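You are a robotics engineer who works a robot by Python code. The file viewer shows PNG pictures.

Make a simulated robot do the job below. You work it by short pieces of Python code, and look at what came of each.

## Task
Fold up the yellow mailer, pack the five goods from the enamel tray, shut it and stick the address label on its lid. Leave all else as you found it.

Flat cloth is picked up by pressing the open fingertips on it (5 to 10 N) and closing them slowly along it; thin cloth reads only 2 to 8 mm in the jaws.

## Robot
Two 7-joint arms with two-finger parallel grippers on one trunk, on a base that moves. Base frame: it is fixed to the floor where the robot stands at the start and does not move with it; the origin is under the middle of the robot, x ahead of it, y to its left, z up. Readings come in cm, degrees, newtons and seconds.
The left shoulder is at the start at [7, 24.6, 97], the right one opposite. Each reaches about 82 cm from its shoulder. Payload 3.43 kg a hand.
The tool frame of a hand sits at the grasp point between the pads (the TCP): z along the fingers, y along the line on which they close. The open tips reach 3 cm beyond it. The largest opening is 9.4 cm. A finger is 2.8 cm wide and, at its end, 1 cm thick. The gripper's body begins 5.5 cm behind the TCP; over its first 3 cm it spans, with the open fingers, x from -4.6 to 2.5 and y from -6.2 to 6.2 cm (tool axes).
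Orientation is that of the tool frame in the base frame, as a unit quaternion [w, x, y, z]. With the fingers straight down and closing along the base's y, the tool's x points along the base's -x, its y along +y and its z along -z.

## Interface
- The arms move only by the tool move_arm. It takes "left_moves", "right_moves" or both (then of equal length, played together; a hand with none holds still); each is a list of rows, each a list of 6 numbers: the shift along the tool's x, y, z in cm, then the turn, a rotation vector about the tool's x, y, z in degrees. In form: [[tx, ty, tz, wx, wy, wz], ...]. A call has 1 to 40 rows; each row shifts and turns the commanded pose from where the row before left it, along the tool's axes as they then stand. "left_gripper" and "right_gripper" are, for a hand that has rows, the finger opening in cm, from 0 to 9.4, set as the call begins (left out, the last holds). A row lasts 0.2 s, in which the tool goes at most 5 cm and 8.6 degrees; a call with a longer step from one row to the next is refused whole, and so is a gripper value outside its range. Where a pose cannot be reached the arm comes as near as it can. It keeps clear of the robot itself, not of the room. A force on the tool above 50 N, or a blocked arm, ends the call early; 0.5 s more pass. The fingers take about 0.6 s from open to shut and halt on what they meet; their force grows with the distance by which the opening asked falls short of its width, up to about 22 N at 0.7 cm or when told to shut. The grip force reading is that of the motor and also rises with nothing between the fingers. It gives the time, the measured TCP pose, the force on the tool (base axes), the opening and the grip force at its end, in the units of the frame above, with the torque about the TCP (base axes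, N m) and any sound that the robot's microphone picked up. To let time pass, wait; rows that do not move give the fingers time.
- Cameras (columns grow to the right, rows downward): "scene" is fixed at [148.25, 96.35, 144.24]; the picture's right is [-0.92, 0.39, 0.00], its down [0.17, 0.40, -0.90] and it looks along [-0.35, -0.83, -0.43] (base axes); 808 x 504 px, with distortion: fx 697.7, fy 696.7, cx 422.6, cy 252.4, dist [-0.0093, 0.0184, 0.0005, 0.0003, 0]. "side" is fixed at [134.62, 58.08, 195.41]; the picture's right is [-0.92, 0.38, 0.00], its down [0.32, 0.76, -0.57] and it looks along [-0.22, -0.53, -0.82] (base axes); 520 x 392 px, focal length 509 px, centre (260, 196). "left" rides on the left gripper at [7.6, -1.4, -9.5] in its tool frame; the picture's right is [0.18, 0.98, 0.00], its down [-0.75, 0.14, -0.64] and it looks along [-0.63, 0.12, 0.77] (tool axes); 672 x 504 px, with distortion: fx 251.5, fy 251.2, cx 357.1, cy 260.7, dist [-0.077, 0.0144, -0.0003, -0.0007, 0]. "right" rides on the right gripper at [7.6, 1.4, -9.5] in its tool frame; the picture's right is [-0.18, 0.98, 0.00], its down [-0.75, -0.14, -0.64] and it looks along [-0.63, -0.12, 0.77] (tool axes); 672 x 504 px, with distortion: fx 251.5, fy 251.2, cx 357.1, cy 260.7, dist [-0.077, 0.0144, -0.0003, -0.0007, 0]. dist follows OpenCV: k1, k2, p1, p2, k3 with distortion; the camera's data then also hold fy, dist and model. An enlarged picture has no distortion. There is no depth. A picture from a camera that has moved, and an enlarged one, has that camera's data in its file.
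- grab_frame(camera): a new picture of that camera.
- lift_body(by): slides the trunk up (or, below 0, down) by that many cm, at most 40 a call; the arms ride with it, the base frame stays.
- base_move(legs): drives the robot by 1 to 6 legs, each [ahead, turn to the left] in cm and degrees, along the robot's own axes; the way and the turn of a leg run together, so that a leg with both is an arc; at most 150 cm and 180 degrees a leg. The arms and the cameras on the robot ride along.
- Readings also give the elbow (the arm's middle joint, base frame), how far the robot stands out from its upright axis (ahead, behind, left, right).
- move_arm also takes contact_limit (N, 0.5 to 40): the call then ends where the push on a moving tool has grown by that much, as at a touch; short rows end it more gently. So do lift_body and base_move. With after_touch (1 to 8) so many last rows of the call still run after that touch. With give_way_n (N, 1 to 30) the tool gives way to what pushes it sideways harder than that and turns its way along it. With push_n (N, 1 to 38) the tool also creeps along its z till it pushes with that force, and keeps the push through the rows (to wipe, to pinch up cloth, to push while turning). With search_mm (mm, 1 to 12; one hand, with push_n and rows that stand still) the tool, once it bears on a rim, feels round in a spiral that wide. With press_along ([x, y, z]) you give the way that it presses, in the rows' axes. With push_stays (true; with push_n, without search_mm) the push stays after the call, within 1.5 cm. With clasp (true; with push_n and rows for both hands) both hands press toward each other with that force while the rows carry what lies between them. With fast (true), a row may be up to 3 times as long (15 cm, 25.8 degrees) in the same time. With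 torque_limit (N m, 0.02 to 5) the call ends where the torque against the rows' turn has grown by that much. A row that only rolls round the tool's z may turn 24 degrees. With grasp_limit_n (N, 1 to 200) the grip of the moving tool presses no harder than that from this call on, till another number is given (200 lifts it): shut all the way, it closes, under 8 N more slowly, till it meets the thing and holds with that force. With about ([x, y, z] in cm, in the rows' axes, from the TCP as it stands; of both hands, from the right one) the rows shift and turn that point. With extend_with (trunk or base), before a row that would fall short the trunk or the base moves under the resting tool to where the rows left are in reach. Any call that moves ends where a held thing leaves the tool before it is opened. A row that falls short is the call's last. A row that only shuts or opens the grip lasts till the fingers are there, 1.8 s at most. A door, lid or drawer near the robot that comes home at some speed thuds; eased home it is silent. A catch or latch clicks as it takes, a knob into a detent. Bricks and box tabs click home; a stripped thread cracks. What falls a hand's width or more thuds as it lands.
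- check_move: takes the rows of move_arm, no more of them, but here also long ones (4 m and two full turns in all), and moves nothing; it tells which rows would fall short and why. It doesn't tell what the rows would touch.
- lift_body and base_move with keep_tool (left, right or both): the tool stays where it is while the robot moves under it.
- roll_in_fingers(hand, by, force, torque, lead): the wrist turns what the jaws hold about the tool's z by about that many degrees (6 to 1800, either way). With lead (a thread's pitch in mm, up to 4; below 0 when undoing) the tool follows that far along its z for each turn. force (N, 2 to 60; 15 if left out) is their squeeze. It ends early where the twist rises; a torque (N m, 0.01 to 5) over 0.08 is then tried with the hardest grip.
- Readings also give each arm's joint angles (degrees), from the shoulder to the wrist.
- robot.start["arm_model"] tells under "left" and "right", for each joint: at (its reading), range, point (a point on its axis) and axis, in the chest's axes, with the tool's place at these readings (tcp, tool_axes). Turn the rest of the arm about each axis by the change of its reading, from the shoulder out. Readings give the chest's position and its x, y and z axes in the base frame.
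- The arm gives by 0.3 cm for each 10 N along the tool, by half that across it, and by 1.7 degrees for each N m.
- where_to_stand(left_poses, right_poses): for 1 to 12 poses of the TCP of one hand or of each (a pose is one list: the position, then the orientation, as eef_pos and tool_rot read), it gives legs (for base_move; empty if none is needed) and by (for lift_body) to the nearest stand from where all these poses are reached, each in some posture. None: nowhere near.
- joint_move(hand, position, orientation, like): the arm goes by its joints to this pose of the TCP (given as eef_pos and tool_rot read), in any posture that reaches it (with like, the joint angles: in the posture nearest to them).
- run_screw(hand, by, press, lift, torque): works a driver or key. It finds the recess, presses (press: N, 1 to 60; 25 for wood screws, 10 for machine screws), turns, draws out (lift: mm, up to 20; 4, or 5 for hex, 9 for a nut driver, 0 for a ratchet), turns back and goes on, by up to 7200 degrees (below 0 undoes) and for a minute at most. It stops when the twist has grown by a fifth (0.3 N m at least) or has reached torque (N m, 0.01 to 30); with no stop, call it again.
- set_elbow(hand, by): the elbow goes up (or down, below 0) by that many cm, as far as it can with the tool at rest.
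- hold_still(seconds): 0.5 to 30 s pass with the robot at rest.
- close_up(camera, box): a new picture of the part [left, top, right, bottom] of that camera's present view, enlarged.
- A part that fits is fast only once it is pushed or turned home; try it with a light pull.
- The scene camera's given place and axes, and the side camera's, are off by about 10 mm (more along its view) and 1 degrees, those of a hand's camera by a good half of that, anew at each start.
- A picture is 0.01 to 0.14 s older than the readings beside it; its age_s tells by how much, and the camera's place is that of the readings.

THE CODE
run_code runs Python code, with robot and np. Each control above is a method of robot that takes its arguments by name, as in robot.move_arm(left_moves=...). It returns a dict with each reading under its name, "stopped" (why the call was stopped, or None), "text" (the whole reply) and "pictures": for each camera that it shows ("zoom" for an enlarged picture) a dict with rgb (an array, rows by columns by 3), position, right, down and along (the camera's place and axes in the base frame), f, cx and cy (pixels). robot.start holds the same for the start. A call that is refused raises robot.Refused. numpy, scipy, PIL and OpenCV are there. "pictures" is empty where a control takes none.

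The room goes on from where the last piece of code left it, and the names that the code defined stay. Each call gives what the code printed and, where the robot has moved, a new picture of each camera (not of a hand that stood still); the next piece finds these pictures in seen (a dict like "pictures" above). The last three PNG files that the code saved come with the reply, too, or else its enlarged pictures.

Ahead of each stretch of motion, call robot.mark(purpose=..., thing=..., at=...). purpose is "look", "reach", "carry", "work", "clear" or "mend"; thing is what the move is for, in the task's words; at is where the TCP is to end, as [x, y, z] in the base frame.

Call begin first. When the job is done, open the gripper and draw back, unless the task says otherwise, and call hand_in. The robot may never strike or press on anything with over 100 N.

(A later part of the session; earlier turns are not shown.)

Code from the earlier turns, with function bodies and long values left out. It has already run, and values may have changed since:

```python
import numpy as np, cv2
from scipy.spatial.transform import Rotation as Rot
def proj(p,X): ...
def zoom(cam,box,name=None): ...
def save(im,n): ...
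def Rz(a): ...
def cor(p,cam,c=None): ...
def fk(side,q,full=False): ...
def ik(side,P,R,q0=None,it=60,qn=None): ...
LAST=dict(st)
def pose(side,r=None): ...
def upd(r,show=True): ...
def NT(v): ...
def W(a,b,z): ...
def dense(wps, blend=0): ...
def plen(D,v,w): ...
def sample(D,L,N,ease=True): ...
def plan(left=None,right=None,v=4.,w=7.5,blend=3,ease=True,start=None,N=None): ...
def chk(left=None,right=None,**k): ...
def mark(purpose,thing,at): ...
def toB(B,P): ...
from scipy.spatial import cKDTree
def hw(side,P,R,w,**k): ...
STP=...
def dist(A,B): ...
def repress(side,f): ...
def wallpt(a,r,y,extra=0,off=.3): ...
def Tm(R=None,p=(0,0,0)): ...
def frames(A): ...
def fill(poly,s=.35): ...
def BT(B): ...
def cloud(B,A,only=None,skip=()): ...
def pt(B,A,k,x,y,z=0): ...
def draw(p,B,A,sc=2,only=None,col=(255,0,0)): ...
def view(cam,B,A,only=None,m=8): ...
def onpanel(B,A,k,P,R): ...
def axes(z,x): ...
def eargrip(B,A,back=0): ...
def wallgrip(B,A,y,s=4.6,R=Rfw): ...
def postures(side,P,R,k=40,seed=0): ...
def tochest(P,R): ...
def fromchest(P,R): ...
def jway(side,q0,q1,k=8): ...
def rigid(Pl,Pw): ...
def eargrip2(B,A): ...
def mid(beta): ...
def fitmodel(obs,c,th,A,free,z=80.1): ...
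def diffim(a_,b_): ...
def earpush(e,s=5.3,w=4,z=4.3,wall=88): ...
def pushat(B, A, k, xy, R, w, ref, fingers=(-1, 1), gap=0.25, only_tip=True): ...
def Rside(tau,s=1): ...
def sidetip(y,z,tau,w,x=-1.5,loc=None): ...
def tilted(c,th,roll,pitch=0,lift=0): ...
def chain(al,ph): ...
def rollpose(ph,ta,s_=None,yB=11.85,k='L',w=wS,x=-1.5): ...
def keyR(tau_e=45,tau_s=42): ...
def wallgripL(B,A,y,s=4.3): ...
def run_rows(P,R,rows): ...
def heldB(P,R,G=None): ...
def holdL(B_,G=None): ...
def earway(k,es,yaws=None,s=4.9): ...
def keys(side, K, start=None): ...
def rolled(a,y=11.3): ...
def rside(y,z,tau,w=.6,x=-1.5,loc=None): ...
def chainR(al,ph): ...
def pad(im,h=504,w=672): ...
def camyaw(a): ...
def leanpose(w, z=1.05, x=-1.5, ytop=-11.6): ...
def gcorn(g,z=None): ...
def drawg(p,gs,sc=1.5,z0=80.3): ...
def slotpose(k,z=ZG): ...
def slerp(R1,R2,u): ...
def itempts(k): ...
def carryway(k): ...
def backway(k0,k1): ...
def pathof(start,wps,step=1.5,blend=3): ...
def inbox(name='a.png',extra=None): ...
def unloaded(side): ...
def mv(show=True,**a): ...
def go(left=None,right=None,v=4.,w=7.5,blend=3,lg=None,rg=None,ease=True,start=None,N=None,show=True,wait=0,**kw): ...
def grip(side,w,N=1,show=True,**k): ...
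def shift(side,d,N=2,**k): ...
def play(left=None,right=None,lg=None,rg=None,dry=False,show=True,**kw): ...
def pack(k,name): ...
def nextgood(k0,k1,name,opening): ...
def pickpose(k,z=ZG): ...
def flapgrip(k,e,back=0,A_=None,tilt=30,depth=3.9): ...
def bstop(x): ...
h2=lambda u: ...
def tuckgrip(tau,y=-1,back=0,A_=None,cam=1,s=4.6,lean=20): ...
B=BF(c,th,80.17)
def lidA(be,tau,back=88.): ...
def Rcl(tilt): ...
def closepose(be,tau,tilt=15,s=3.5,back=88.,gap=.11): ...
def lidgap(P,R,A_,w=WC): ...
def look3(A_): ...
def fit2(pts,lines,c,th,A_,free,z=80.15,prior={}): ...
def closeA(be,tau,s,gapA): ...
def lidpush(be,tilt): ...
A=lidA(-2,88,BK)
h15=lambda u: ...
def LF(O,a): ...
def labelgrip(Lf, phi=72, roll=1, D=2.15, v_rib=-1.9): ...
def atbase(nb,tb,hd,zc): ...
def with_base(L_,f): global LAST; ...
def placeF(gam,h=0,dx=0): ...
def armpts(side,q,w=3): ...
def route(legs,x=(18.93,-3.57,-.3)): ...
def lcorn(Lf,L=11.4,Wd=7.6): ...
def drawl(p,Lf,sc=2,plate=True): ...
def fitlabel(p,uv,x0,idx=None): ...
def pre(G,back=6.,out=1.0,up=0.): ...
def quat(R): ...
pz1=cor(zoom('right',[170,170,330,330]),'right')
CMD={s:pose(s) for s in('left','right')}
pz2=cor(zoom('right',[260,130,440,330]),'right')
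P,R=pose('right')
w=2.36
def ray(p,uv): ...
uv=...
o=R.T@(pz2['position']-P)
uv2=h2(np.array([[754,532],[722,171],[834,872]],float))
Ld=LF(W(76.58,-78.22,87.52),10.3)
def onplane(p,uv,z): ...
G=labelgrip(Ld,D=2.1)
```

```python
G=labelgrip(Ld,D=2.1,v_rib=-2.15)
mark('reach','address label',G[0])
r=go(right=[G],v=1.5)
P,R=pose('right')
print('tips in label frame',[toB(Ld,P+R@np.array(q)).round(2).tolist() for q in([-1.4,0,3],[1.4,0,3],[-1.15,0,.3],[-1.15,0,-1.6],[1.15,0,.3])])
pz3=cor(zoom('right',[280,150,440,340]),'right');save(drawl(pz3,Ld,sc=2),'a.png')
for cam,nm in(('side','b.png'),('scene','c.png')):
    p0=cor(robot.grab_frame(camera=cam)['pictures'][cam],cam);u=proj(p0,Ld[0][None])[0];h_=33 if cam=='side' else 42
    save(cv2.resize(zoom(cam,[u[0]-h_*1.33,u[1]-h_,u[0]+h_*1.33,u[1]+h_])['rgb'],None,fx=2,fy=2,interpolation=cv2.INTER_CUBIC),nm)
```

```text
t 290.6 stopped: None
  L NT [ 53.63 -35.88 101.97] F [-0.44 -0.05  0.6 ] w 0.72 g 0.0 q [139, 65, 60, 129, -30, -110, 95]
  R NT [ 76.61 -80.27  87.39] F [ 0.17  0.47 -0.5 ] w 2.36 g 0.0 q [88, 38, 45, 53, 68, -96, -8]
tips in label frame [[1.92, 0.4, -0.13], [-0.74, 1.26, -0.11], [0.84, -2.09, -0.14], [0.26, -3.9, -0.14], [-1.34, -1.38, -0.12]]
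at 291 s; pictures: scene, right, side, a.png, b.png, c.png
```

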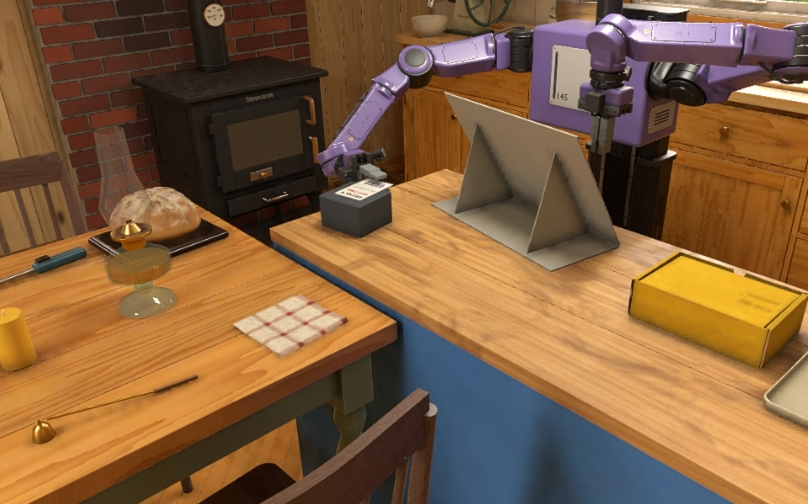

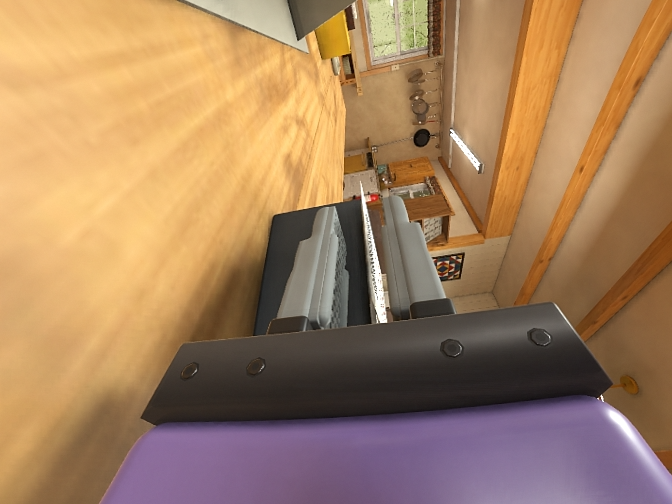

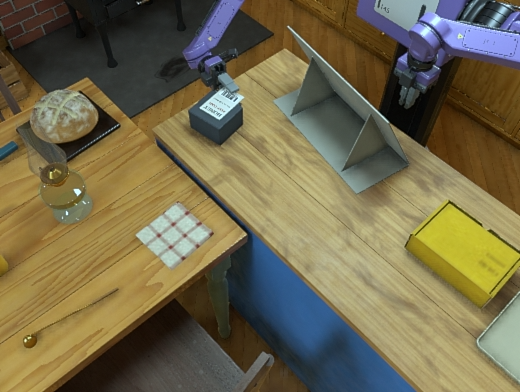

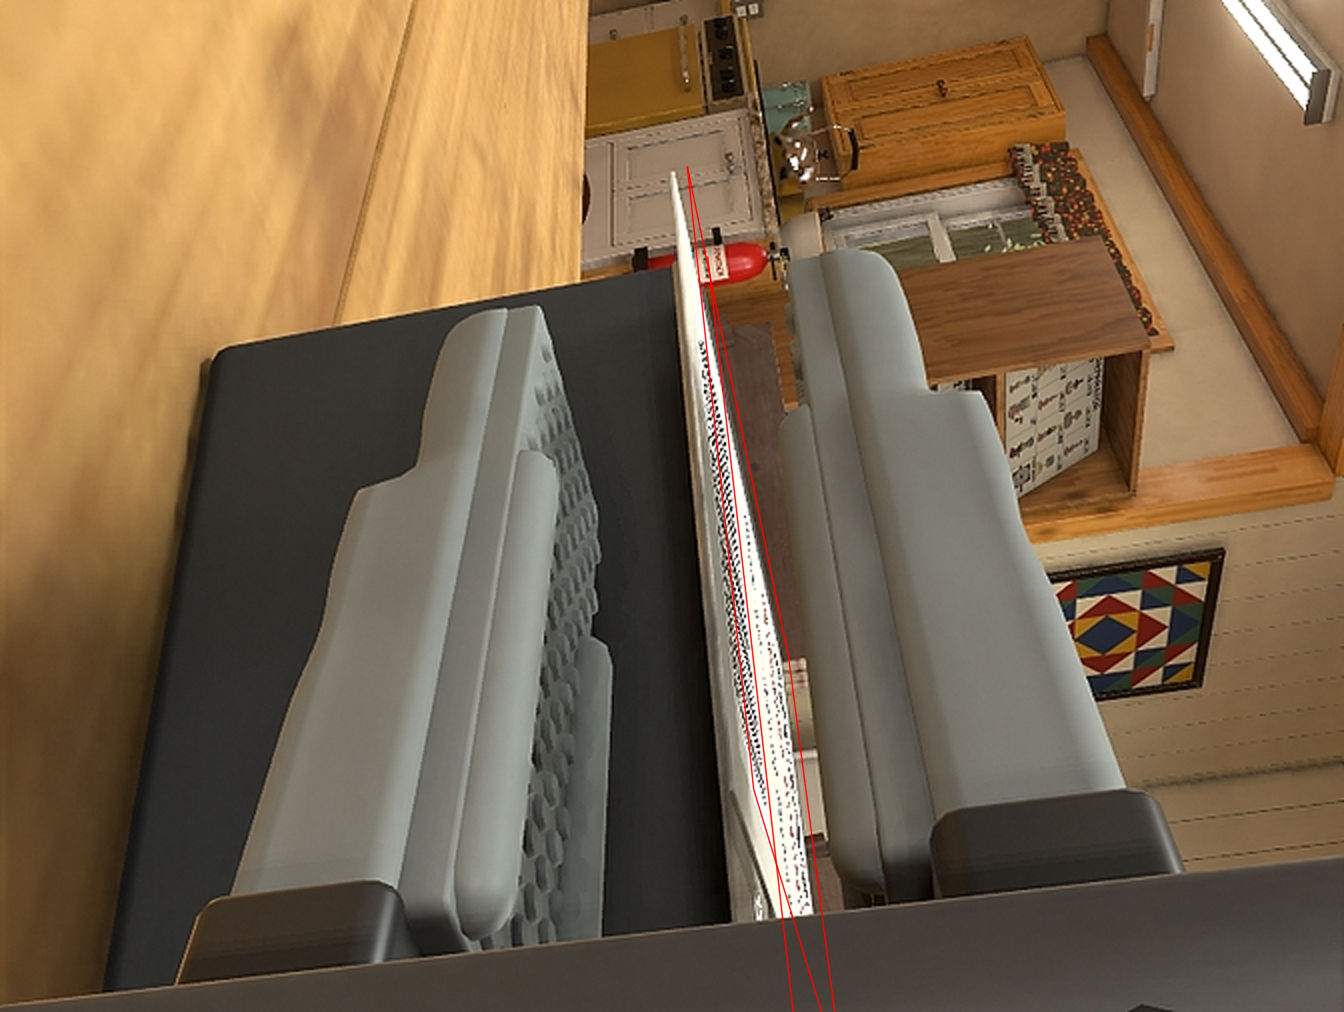

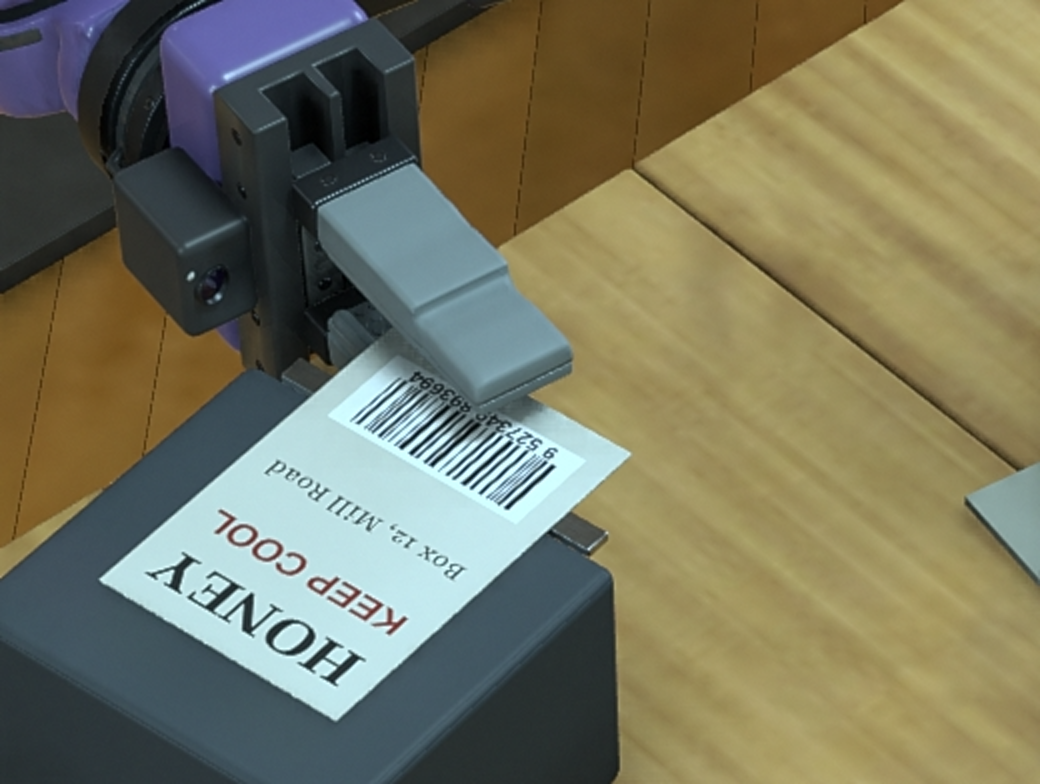

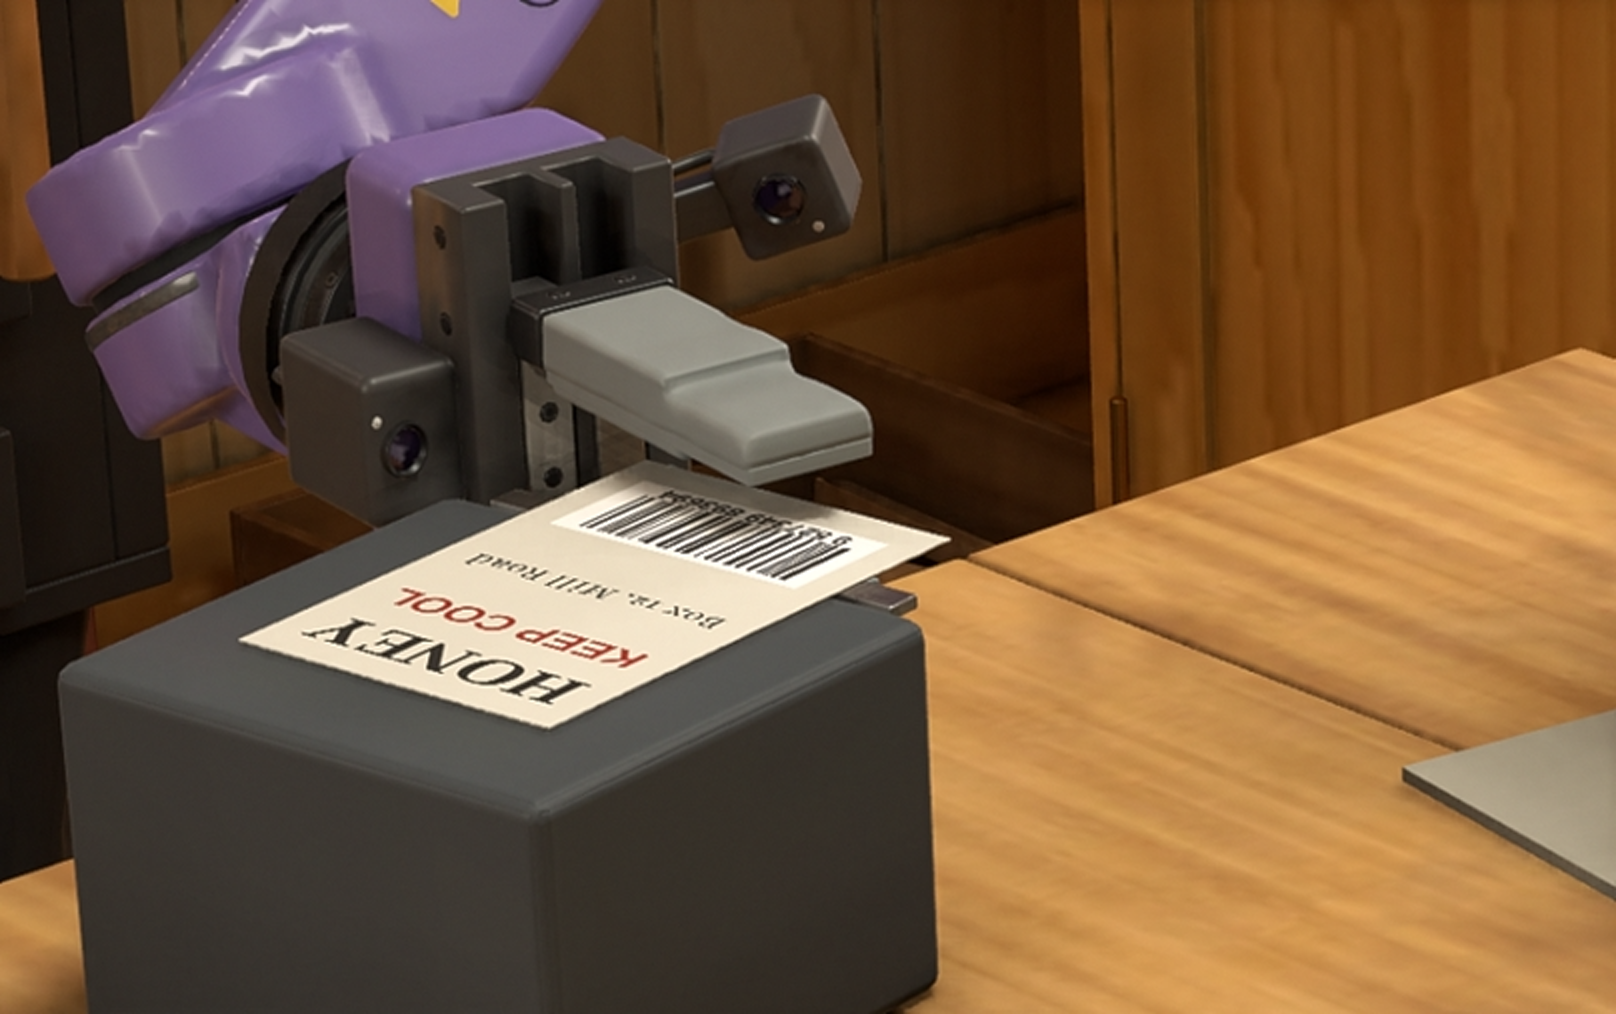

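```python
r=grip('right',0,N=1,grasp_limit_n=200)
print(LAST['right_wrist_torque'])
pz4=cor(zoom('right',[280,150,440,340]),'right');save(drawl(pz4,Ld,sc=2),'a.png')
def zl(cam,Pw,h_,nm,sc=2):
    p0=cor(robot.grab_frame(camera=cam)['pictures'][cam],cam);u=proj(p0,np.array(Pw)[None])[0];hh,ww=p0['rgb'].shape[:2]
    x0=np.clip(u[0]-h_*ww/hh,0,ww-2*h_*ww/hh);y0=np.clip(u[1]-h_,0,hh-2*h_)
    z=cor(zoom(cam,[x0,y0,x0+2*h_*ww/hh,y0+2*h_]),cam)
    if nm:save(cv2.resize(z['rgb'],None,fx=sc,fy=sc,interpolation=cv2.INTER_CUBIC),nm)
    return z
zs4=zl('side',Ld[0],33,'b.png');zc4=zl('scene',Ld[0],42,'c.png',1.5)
```

```text
t 291.1 stopped: None
  L NT [ 53.47 -35.8  102.02] F [-0.38 -0.18  0.1 ] w 0.72 g 0.0 q [139, 65, 60, 129, -30, -110, 95]
  R NT [ 76.67 -80.2   87.5 ] F [-1.5  -0.31  5.6 ] w 0.39 g 22.1 q [88, 38, 45, 54, 68, -96, -8]
  ! left_mean force: [0.58, -0.25, 0.23]
  ! right_mean force: [-0.07, -0.52, 3.11]
[-0.02, -0.07, -0.04]
at 291 s; pictures: scene, right, side, a.png, b.png, c.png
```

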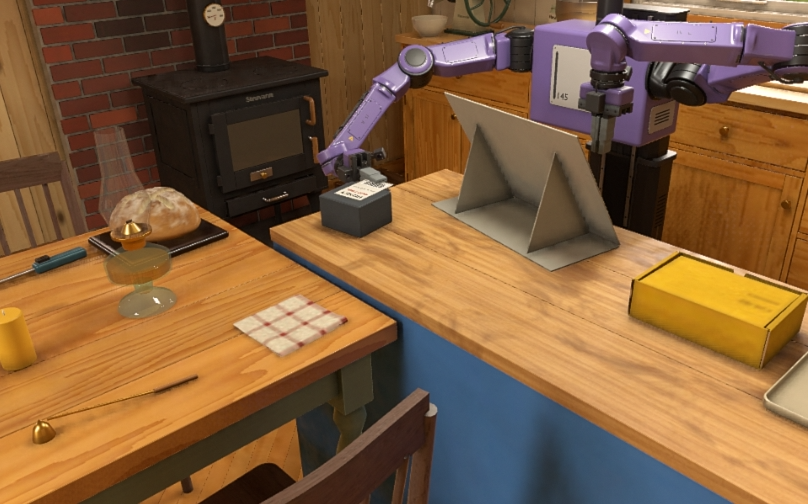

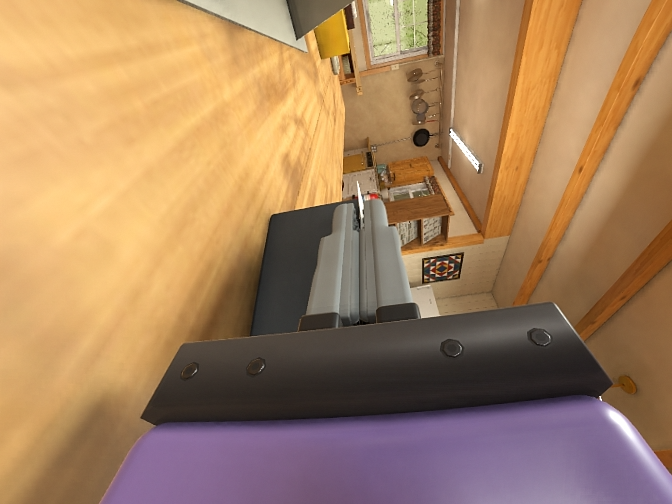

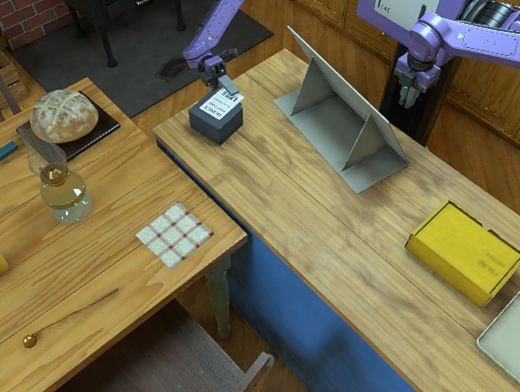

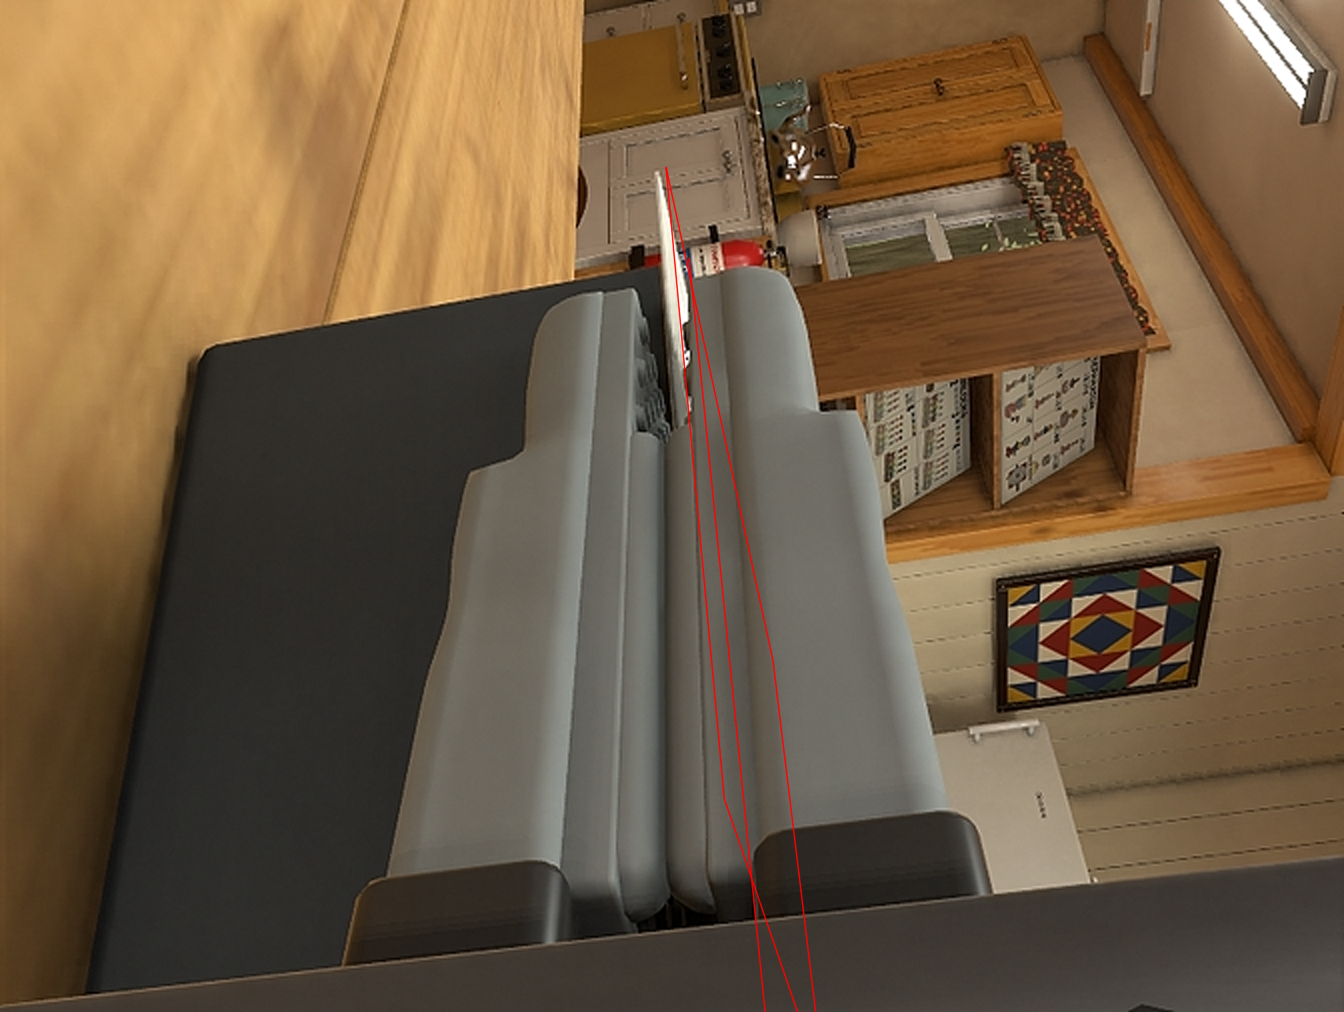

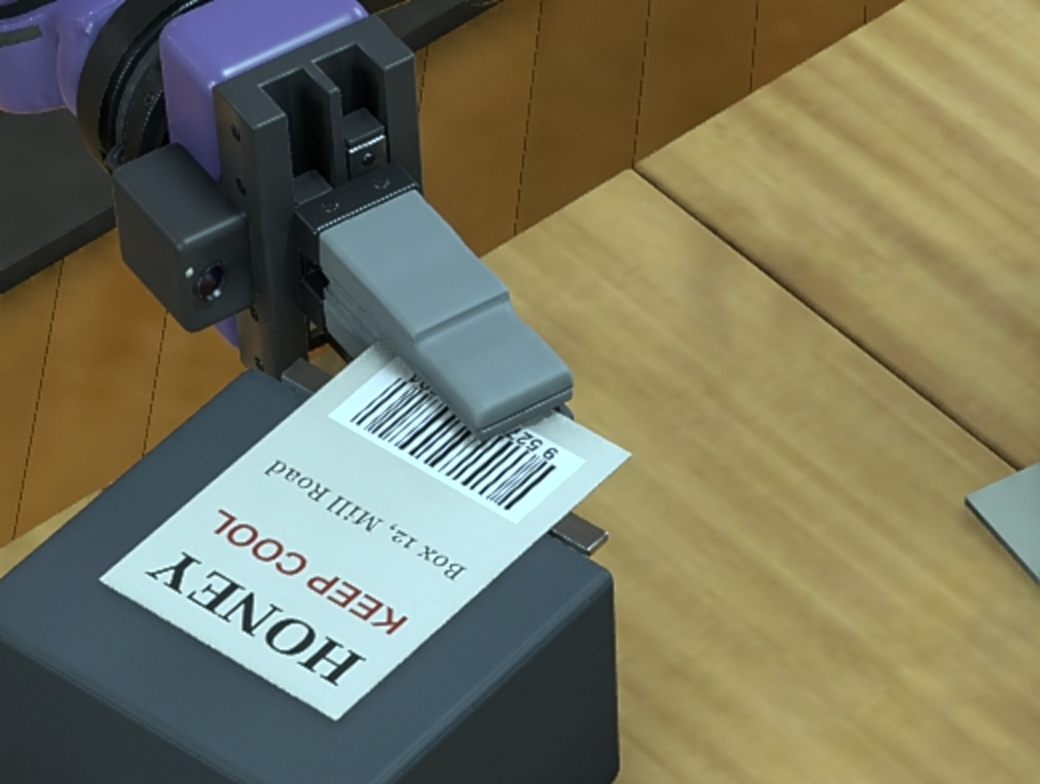

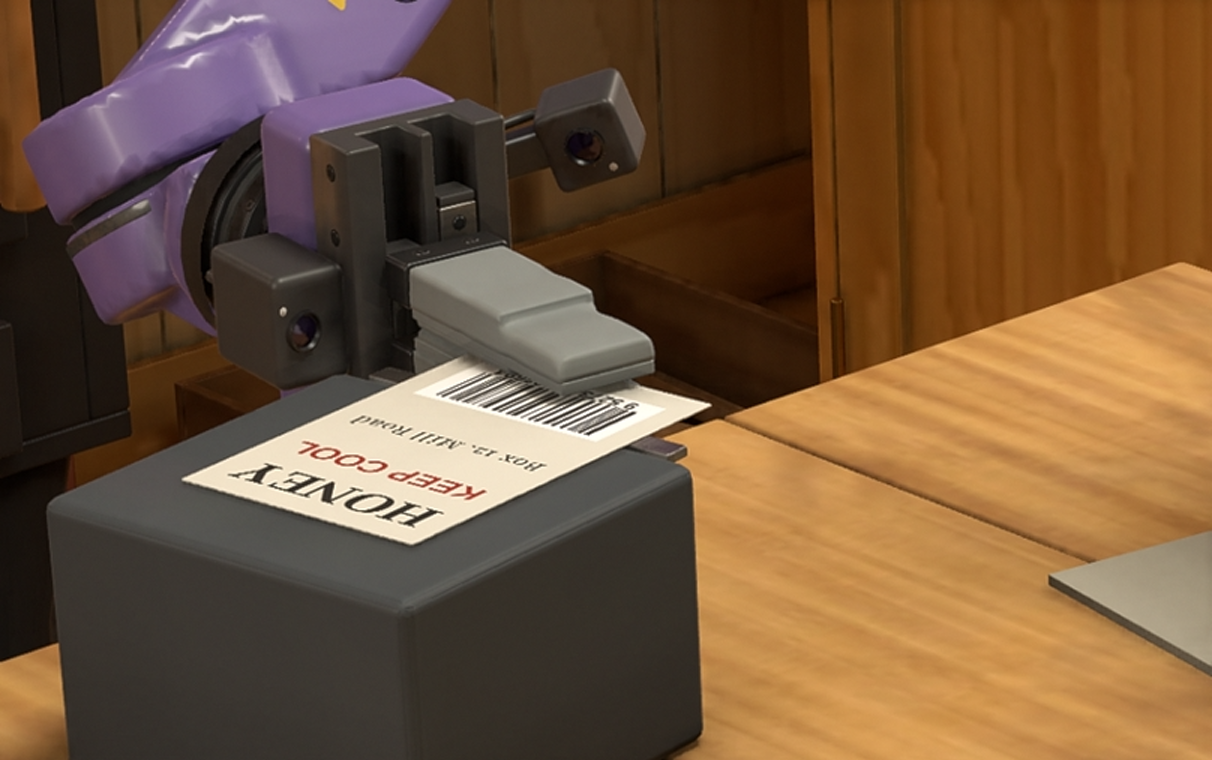

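```python
P,R=pose('right');LH0=(R.T@(Ld[0]-P),R.T@Ld[1])   # label in the hand
d=-Ld[1][:,0]
mark('work','address label',P+d*4+[0,0,.9])
Pc,Rc=CMD['right']
r=go(right=[(P+d*.8+[0,0,.12],Rc),(P+d*4+[0,0,.9],Rc)],v=.5,blend=.4,ease=False,contact_limit=14)
print(LAST['right_wrist_torque'])
def lab():
    P,R=pose('right');return P+R@LH0[0],R@LH0[1]
pz5=cor(zoom('right',[280,150,440,340]),'right');save(drawl(pz5,lab(),sc=1.5,plate=False),'a.png')
zs5=zl('side',Ld[0],33,'b.png');zc5=zl('scene',Ld[0],42,'c.png',1.5)
```

```text
t 293.4 stopped: None
  L NT [ 53.45 -35.8  102.05] F [-0.56  0.21  0.7 ] w 0.72 g 0.1 q [139, 65, 60, 129, -29, -110, 95]
  R NT [ 72.65 -81.01  88.42] F [-0.48 -0.15 -0.4 ] w 0.39 g 22.2 q [95, 46, 41, 69, 63, -90, -15]
[-0.01, 0.03, -0.02]
at 293 s; pictures: scene, right, side, a.png, b.png, c.png
```

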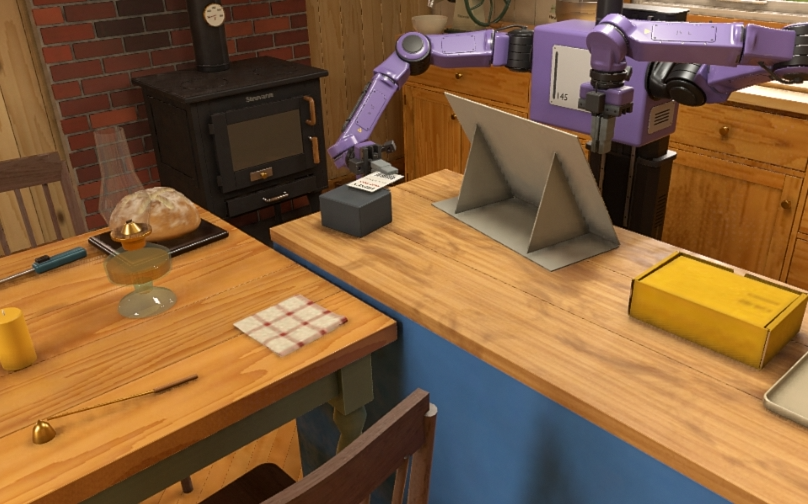

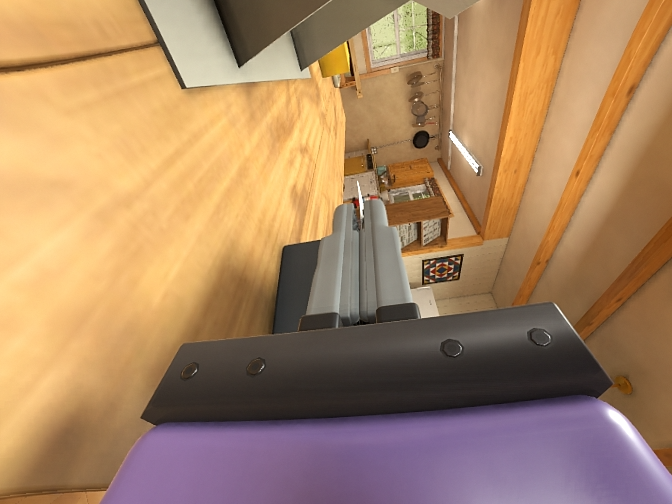

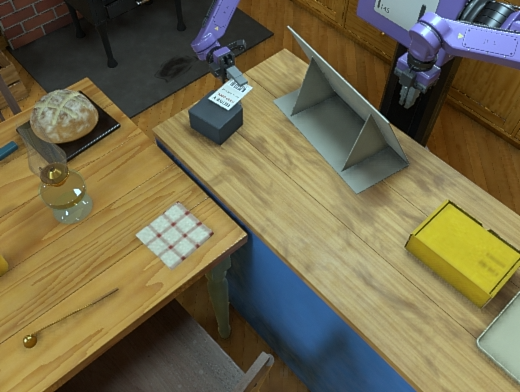

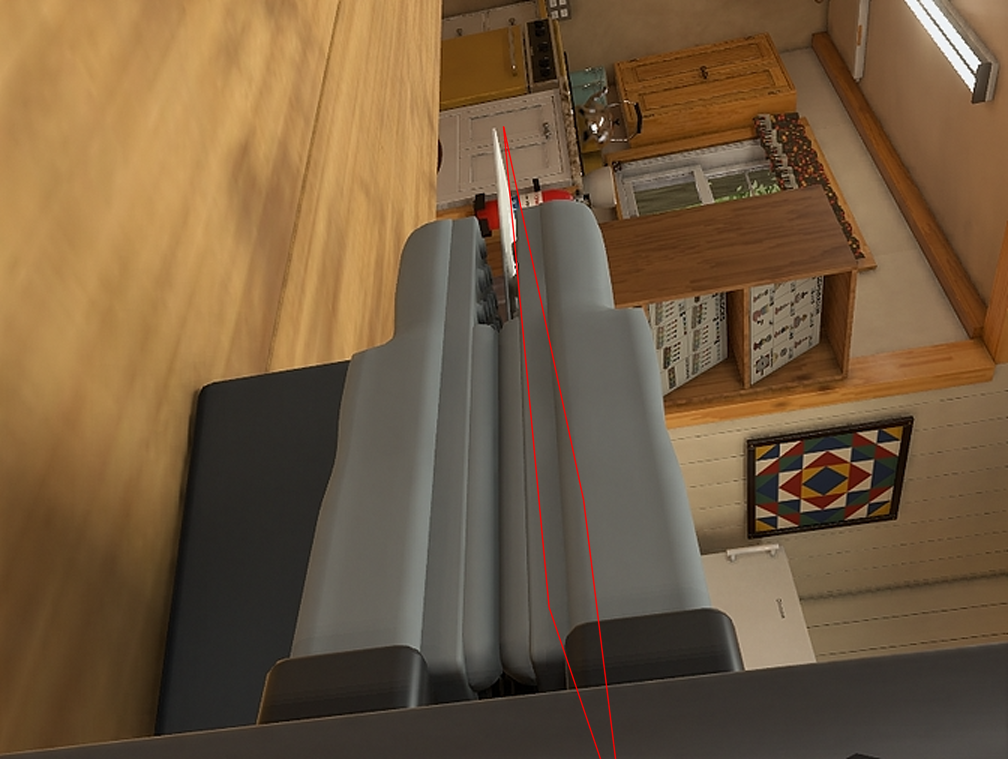

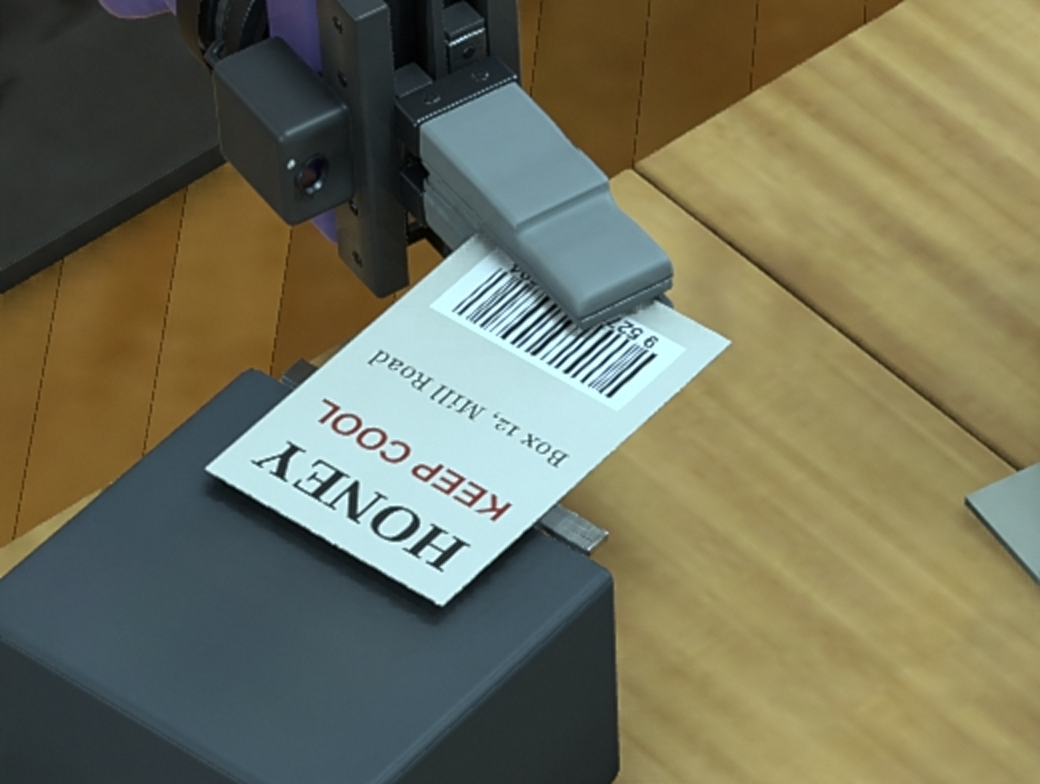

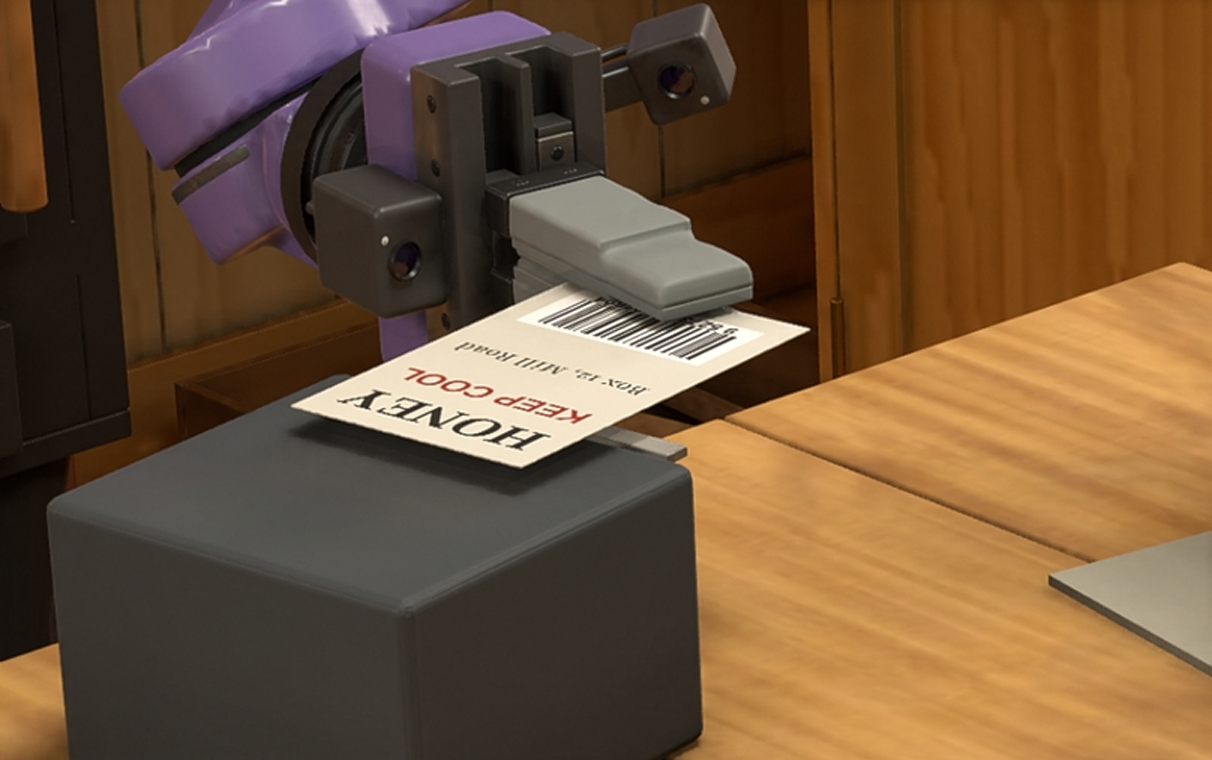

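```python
def handfor(Lf):
    R=Lf[1]@LH0[1].T;return Lf[0]-R@LH0[0],R
def pitchF(beta,h=0,dx=0,dy=0,B_=None):
    B_=B if B_ is None else B_
    T=BT(B_)@Tm(p=(5.7+dx,-2+dy,6.98+h))@Tm(Rot.from_euler('y',beta,degrees=True).as_matrix())@Tm(p=(-11.4,0,0));return T[:3,3],T[:3,:3]
BOX=cloud(B,A);BOXT=cKDTree(BOX)
print('box extent in B',np.round(np.array([toB(B,q) for q in BOX[::7]]).min(0),1),np.round(np.array([toB(B,q) for q in BOX[::7]]).max(0),1))
L2=atbase(18.4,-3.5,0,116)
for nm,Lf in [('pitch%d'%b,pitchF(b)) for b in(16,20,24,28)]+[('roll%d'%g,placeF(g)) for g in(26,30)]:
    P,R=handfor(Lf);H=hw('right',P,R,1.4);Hb=(H-B[0])@B[1];m=(np.abs(Hb[:,0])<8.8)&(np.abs(Hb[:,1])<12)
    print(nm,'TCP B',toB(B,P).round(1),'lowest over box %.2f'%Hb[m,2].min(),'dist %.2f'%dist(H,BOXT),'min z %.1f'%Hb[:,2].min())
    qs=with_base(L2,lambda:postures('right',P,R,k=40));C2=np.array(L2['chest axes']).T;cp2=np.array(L2['chest position'])
    for q in qs[::max(1,len(qs)//6)]:
        pts=armpts('right',q)@C2.T+cp2;ps=fk('right',q,True)[2]
        print('     ',np.round(q).astype(int).tolist(),'stand %.1f'%dist(pts,STP),'elbow',NT(cp2+C2@ps[3]).round(0),'wrist',NT(cp2+C2@ps[5]).round(0))
```

```text
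box extent in B [ -7.9 -11.4  -0.1] [ 7.6 11.4  7.1]
pitch16 TCP B [-5.5 -4.  10.2] lowest over box 5.53 dist 0.07 min z 5.5
      [114, -2, 6, 111, 140, -96, -44] stand 1.9 elbow [ 53. -27. 125.] wrist [ 58. -23.  92.]
      [113, 3, 9, 111, 134, -89, -49] stand 1.9 elbow [ 53. -29. 125.] wrist [ 58. -23.  92.]
      [90, 44, 47, 111, 83, -41, -65] stand 1.7 elbow [ 48. -47. 114.] wrist [ 58. -23.  92.]
      [57, 54, 85, 111, 34, -22, -40] stand 1.6 elbow [ 42. -50. 105.] wrist [ 58. -24.  92.]
      [48, 54, 96, 111, 15, -20, -26] stand 1.7 elbow [ 40. -50. 103.] wrist [ 58. -23.  92.]
      [109, 18, 19, 111, -103, 73, 82] stand 1.9 elbow [ 53. -36. 123.] wrist [ 58. -23.  92.]
      [97, 39, 39, 111, -113, 48, 90] stand 1.8 elbow [ 49. -45. 116.] wrist [ 58. -24.  92.]
      [37, 52, 108, 111, 162, 20, 163] stand 1.7 elbow [ 38. -49. 101.] wrist [ 58. -24.  92.]
pitch20 TCP B [-5.3 -4.  10.9] lowest over box 6.38 dist 0.05 min z 6.4
      [116, -4, 6, 112, 141, -95, -39] stand 2.1 elbow [ 53. -26. 126.] wrist [ 58. -23.  93.]
      [114, 10, 13, 112, 126, -80, -49] stand 2.0 elbow [ 53. -32. 125.] wrist [ 58. -23.  93.]
      [61, 54, 83, 112, 35, -21, -36] stand 1.9 elbow [ 42. -50. 106.] wrist [ 58. -23.  93.]
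      [52, 54, 93, 112, 15, -19, -21] stand 1.9 elbow [ 41. -50. 104.] wrist [ 58. -23.  93.]
      [110, 22, 22, 111, -104, 66, 89] stand 2.1 elbow [ 52. -38. 123.] wrist [ 58. -23.  93.]
      [42, 53, 105, 111, 162, 19, 170] stand 1.9 elbow [ 39. -50. 102.] wrist [ 58. -24.  93.]
pitch24 TCP B [-5.  -4.  11.7] lowest over box 7.23 dist 0.26 min z 7.2
      [118, -5, 5, 112, 141, -94, -34] stand 2.2 elbow [ 52. -25. 127.] wrist [ 59. -23.  94.]
      [117, 7, 12, 112, 127, -81, -42] stand 2.2 elbow [ 52. -31. 126.] wrist [ 59. -23.  94.]
      [98, 42, 42, 112, 86, -40, -55] stand 2.2 elbow [ 48. -46. 117.] wrist [ 59. -23.  94.]
      [65, 54, 80, 112, 34, -20, -29] stand 2.0 elbow [ 43. -50. 107.] wrist [ 59. -24.  94.]
      [41, 53, 107, 112, -19, -19, 14] stand 2.1 elbow [ 39. -50. 102.] wrist [ 59. -23.  94.]
      [108, 30, 28, 112, -107, 55, 97] stand 2.2 elbow [ 51. -41. 121.] wrist [ 59. -24.  94.]
pitch28 TCP B [-4.6 -4.  12.4] lowest over box 8.08 dist 1.06 min z 8.1
      [120, -6, 4, 112, 140, -94, -28] stand 2.3 elbow [ 52. -25. 128.] wrist [ 59. -23.  95.]
      [119, 5, 10, 112, 128, -82, -36] stand 2.3 elbow [ 52. -30. 127.] wrist [ 59. -23.  95.]
      [102, 40, 39, 112, 87, -41, -49] stand 2.3 elbow [ 49. -45. 119.] wrist [ 59. -23.  95.]
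      [70, 54, 77, 113, 34, -19, -24] stand 2.1 elbow [ 43. -50. 109.] wrist [ 59. -23.  95.]
      [53, 55, 96, 112, -3, -17, 7] stand 2.1 elbow [ 41. -50. 105.] wrist [ 59. -23.  95.]
      [108, 34, 31, 112, -109, 49, 105] stand 2.3 elbow [ 50. -43. 121.] wrist [ 59. -23.  95.]
roll26 TCP B [-6.  -3.4  9.5] lowest over box 6.50 dist 0.07 min z 6.5
      [126, -14, 6, 118, 142, -76, -69] stand 5.8 elbow [ 50. -21. 130.] wrist [ 57. -21.  98.]
      [104, 39, 40, 118, 108, -20, -112] stand 5.7 elbow [ 49. -45. 120.] wrist [ 57. -21.  98.]
      [126, -11, 7, 118, -81, 74, 68] stand 5.8 elbow [ 50. -22. 130.] wrist [ 57. -21.  97.]
      [101, 42, 44, 118, -81, 16, 56] stand 5.6 elbow [ 48. -46. 118.] wrist [ 57. -21.  97.]
      [88, 49, 59, 118, -63, 5, 36] stand 5.3 elbow [ 46. -48. 114.] wrist [ 57. -21.  98.]
      [85, 50, 62, 118, -46, 3, 18] stand 5.3 elbow [ 46. -49. 113.] wrist [ 57. -21.  97.]
      [83, 51, 65, 118, -20, 2, -8] stand 5.3 elbow [ 45. -49. 112.] wrist [ 57. -21.  97.]
      [82, 51, 66, 118, 0, 2, -29] stand 5.2 elbow [ 45. -49. 112.] wrist [ 57. -21.  98.]
roll30 TCP B [-6.  -3.2  9.8] lowest over box 6.71 dist 0.09 min z 6.7
      [125, 7, 17, 119, 127, -49, -88] stand 6.9 elbow [ 51. -31. 130.] wrist [ 57. -20.  99.]
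      [106, 39, 41, 119, 120, -15, -126] stand 6.7 elbow [ 49. -45. 120.] wrist [ 57. -20.  99.]
      [123, 13, 20, 120, -79, 44, 64] stand 7.0 elbow [ 51. -34. 129.] wrist [ 57. -20.  99.]
      [102, 42, 46, 120, -60, 11, 38] stand 6.5 elbow [ 48. -46. 119.] wrist [ 57. -20.  99.]
      [100, 44, 48, 119, -54, 9, 31] stand 6.5 elbow [ 48. -46. 118.] wrist [ 57. -20.  99.]
      [97, 46, 52, 120, -39, 7, 16] stand 6.4 elbow [ 47. -47. 117.] wrist [ 57. -20.  99.]
      [93, 47, 56, 120, -14, 6, -11] stand 6.3 elbow [ 47. -48. 115.] wrist [ 57. -20.  99.]
      [91, 48, 58, 120, 0, 6, -26] stand 6.3 elbow [ 47. -48. 115.] wrist [ 57. -20.  99.]
at 293 s; pictures: none, as the robot has not moved
```

```python
Pg,Rg=handfor(placeF(29))
Hb=(hw('right',Pg,Rg,1.0,fingers=False)-B[0])@B[1];m=(np.abs(Hb[:,0])<8.8)&(np.abs(Hb[:,1])<12);print('body over box',Hb[m,2].min().round(2))
Hb=(hw('right',Pg,Rg,1.0,body=False)-B[0])@B[1];print('fingers',Hb[:,2].min().round(2))
print('place',NT(Pg))
UP=11.5
L1=dict(LAST);L1['chest position']=list(np.array(LAST['chest position'])+[0,0,UP]);print(L1['chest position'])
P0,R0=pose('right');P1=P0+[0,0,UP]
nb,tb=NT(np.array(list(LAST['robot x, y, heading'][:2])+[0]))[:2];hd=LAST['robot x, y, heading'][2]-20;print(nb,tb,hd)
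Rc_=Rz(hd)@Rg
wps=[(W(70,-80.5,109),slerp(R0,Rc_,.35)),(W(64,-74,116),slerp(R0,Rc_,.7)),(W(59,-62,117),Rc_)]
def armway(side,wps,L_,q=None,w=1,extra=None):
    C=np.array(L_['chest axes']).T;cp=np.array(L_['chest position']);q=np.array(L_[side+'_joint angles'] if q is None else q,float)
    P,R=fk(side,q);D=dense([(cp+C@P,C@R)]+wps,3);Ls=plen(D,2,4);out=[]
    for p,r_ in sample(D,Ls,max(1,int(np.ceil(Ls[-1]))),False):
        q,ep,er=ik(side,C.T@(p-cp),C.T@r_,q,it=25);pts=armpts(side,q,w)@C.T+cp
        if extra is not None:pts=np.vstack([pts,extra@r_.T+p])
        out.append((q.copy(),ep,dist(pts,STP),NT(p)))
    return out
LABH=np.array([LH0[0]+LH0[1]@np.array([x,y,0]) for x in np.linspace(0,11.4,8) for y in np.linspace(-3.8,3.8,5)])
o=armway('right',wps,L1,extra=LABH)
for q,ep,d_,p in o[::2]+o[-1:]:print(np.round(q).astype(int).tolist(),'%.1f'%ep,'stand %.1f'%d_,p.round(0))
qc=o[-1][0]
legs=[[-3,0],[-7,-90],[-49,0],[-3,82],[11,8]]
rt=route(legs,(nb,tb,hd));print(rt[-1],'max n',rt[:,0].max())
ptsR=armpts('right',qc,1);Pq,Rq=fk('right',qc);ptsR=np.vstack([ptsR,LABH@Rq.T+Pq]);ptsL=armpts('left',LAST['left_joint angles'],1)
dd=[]
for n_,t_,h_ in rt:
    Rr=Rz(20+h_);cpp=W(n_,t_,120.7);dd.append((dist(ptsR@Rr.T+cpp,STP),dist(ptsL@Rr.T+cpp,STP)))
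print(np.min(dd,0))
L3=atbase(*rt[-1],120.7)
o=armway('right',[(Pg+[0,0,6],Rg),(Pg,Rg)],L3,q=qc)
for q,ep,d_,p in o[::2]+o[-1:]:print(np.round(q).astype(int).tolist(),'%.1f'%ep,'stand %.1f'%d_,p.round(0))
```

```text
body over box 8.02
fingers 6.83
place [62.83 -4.69 89.9 ]
[np.float64(34.58), np.float64(-48.67), np.float64(120.92)]
16.007507073230048 -57.0664158441766 -1.0
[101, 49, 38, 75, 60, -85, -16] 0.0 stand 11.3 [ 72. -81. 102.]
[113, 54, 33, 85, 53, -76, -16] 0.0 stand 9.4 [ 71. -81. 106.]
[126, 57, 28, 95, 46, -67, -15] 0.0 stand 8.1 [ 70. -80. 109.]
[138, 58, 23, 104, 40, -57, -13] 0.0 stand 6.8 [ 68. -78. 112.]
[148, 58, 18, 112, 35, -48, -11] 0.0 stand 6.4 [ 65. -76. 114.]
[155, 55, 17, 120, 33, -40, -10] 0.0 stand 7.0 [ 64. -73. 116.]
[157, 52, 20, 125, 34, -31, -11] 0.0 stand 7.3 [ 62. -69. 116.]
[156, 48, 25, 129, 35, -22, -13] 0.0 stand 7.7 [ 60. -66. 117.]
[156, 43, 31, 132, 36, -14, -13] 0.0 stand 7.8 [ 59. -62. 117.]
[156, 43, 31, 132, 36, -14, -13] 0.0 stand 7.8 [ 59. -62. 117.]
[18.66 -2.33 -1.  ] max n 18.66242294544415
[7.5  8.82]
[150, 45, 33, 132, 35, -11, -17] 0.0 stand 18.0 [ 62.  -7. 115.]
[139, 48, 37, 132, 32, -6, -24] 0.0 stand 15.6 [ 62.  -6. 111.]
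[127, 50, 42, 130, 28, -2, -30] 0.0 stand 13.4 [ 62.  -6. 107.]
[115, 51, 48, 128, 24, 1, -34] 0.0 stand 11.7 [ 62.  -5. 103.]
[103, 51, 54, 125, 19, 3, -38] 0.0 stand 10.2 [ 63.  -5. 100.]
[91, 50, 59, 121, 15, 3, -41] 0.0 stand 8.8 [63. -5. 96.]
[81, 50, 64, 116, 12, 2, -43] 0.0 stand 7.0 [63. -5. 92.]
[76, 49, 66, 114, 10, 2, -44] 0.0 stand 6.2 [63. -5. 90.]
at 293 s; pictures: none, as the robot has not moved
```

```python
GAM=27.5
Pg,Rg=handfor(placeF(GAM))
Hb=(hw('right',Pg,Rg,1.0,fingers=False)-B[0])@B[1];m=(np.abs(Hb[:,0])<8.8)&(np.abs(Hb[:,1])<12);print('body over box',Hb[m,2].min().round(2))
Rc_=Rz(hd)@Rg
mark('carry','address label',Pg)
r=upd(robot.lift_body(by=UP));CMD={s:pose(s) for s in('left','right')}
P0,R0=pose('right')
wps=[(W(70.5,-80.5,109),slerp(R0,Rc_,.35)),(W(65,-75,116),slerp(R0,Rc_,.75)),(W(61.5,-67,117),Rc_)]
c_=robot.check_move(**plan(None,wps,v=3.5,w=6,start=CMD));print(c_['text'])
if 'every row is in reach' in c_['text']:
    r=go(right=wps,v=3.5,w=6)
    print(LAST['chest position'],NT(LAST['right_elbow']))
```

```text
body over box 7.72
t 295.5 stopped: None
  L NT [ 53.43 -35.87 113.41] F [ 0.21  0.56 -0.4 ] w 0.72 g 0.1 q [140, 64, 60, 129, -28, -110, 95]
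  R NT [ 72.64 -80.91  99.74] F [-0.15 -1.01 -0.8 ] w 0.39 g 21.9 q [96, 46, 40, 70, 63, -90, -15]
every row is in reach
t 298.1 stopped: None
  L NT [ 53.41 -35.87 113.44] F [-0.32 -0.31 -1.  ] w 0.72 g 0.0 q [140, 64, 60, 129, -29, -110, 95]
  R NT [ 61.41 -66.98 116.89] F [0.  0.  0.4] w 0.39 g 22.4 q [159, 47, 22, 128, 34, -24, -10]
[34.77, -48.53, 120.42] [  31.92 -103.04  138.62]
at 298 s; pictures: scene, right, left, side
```

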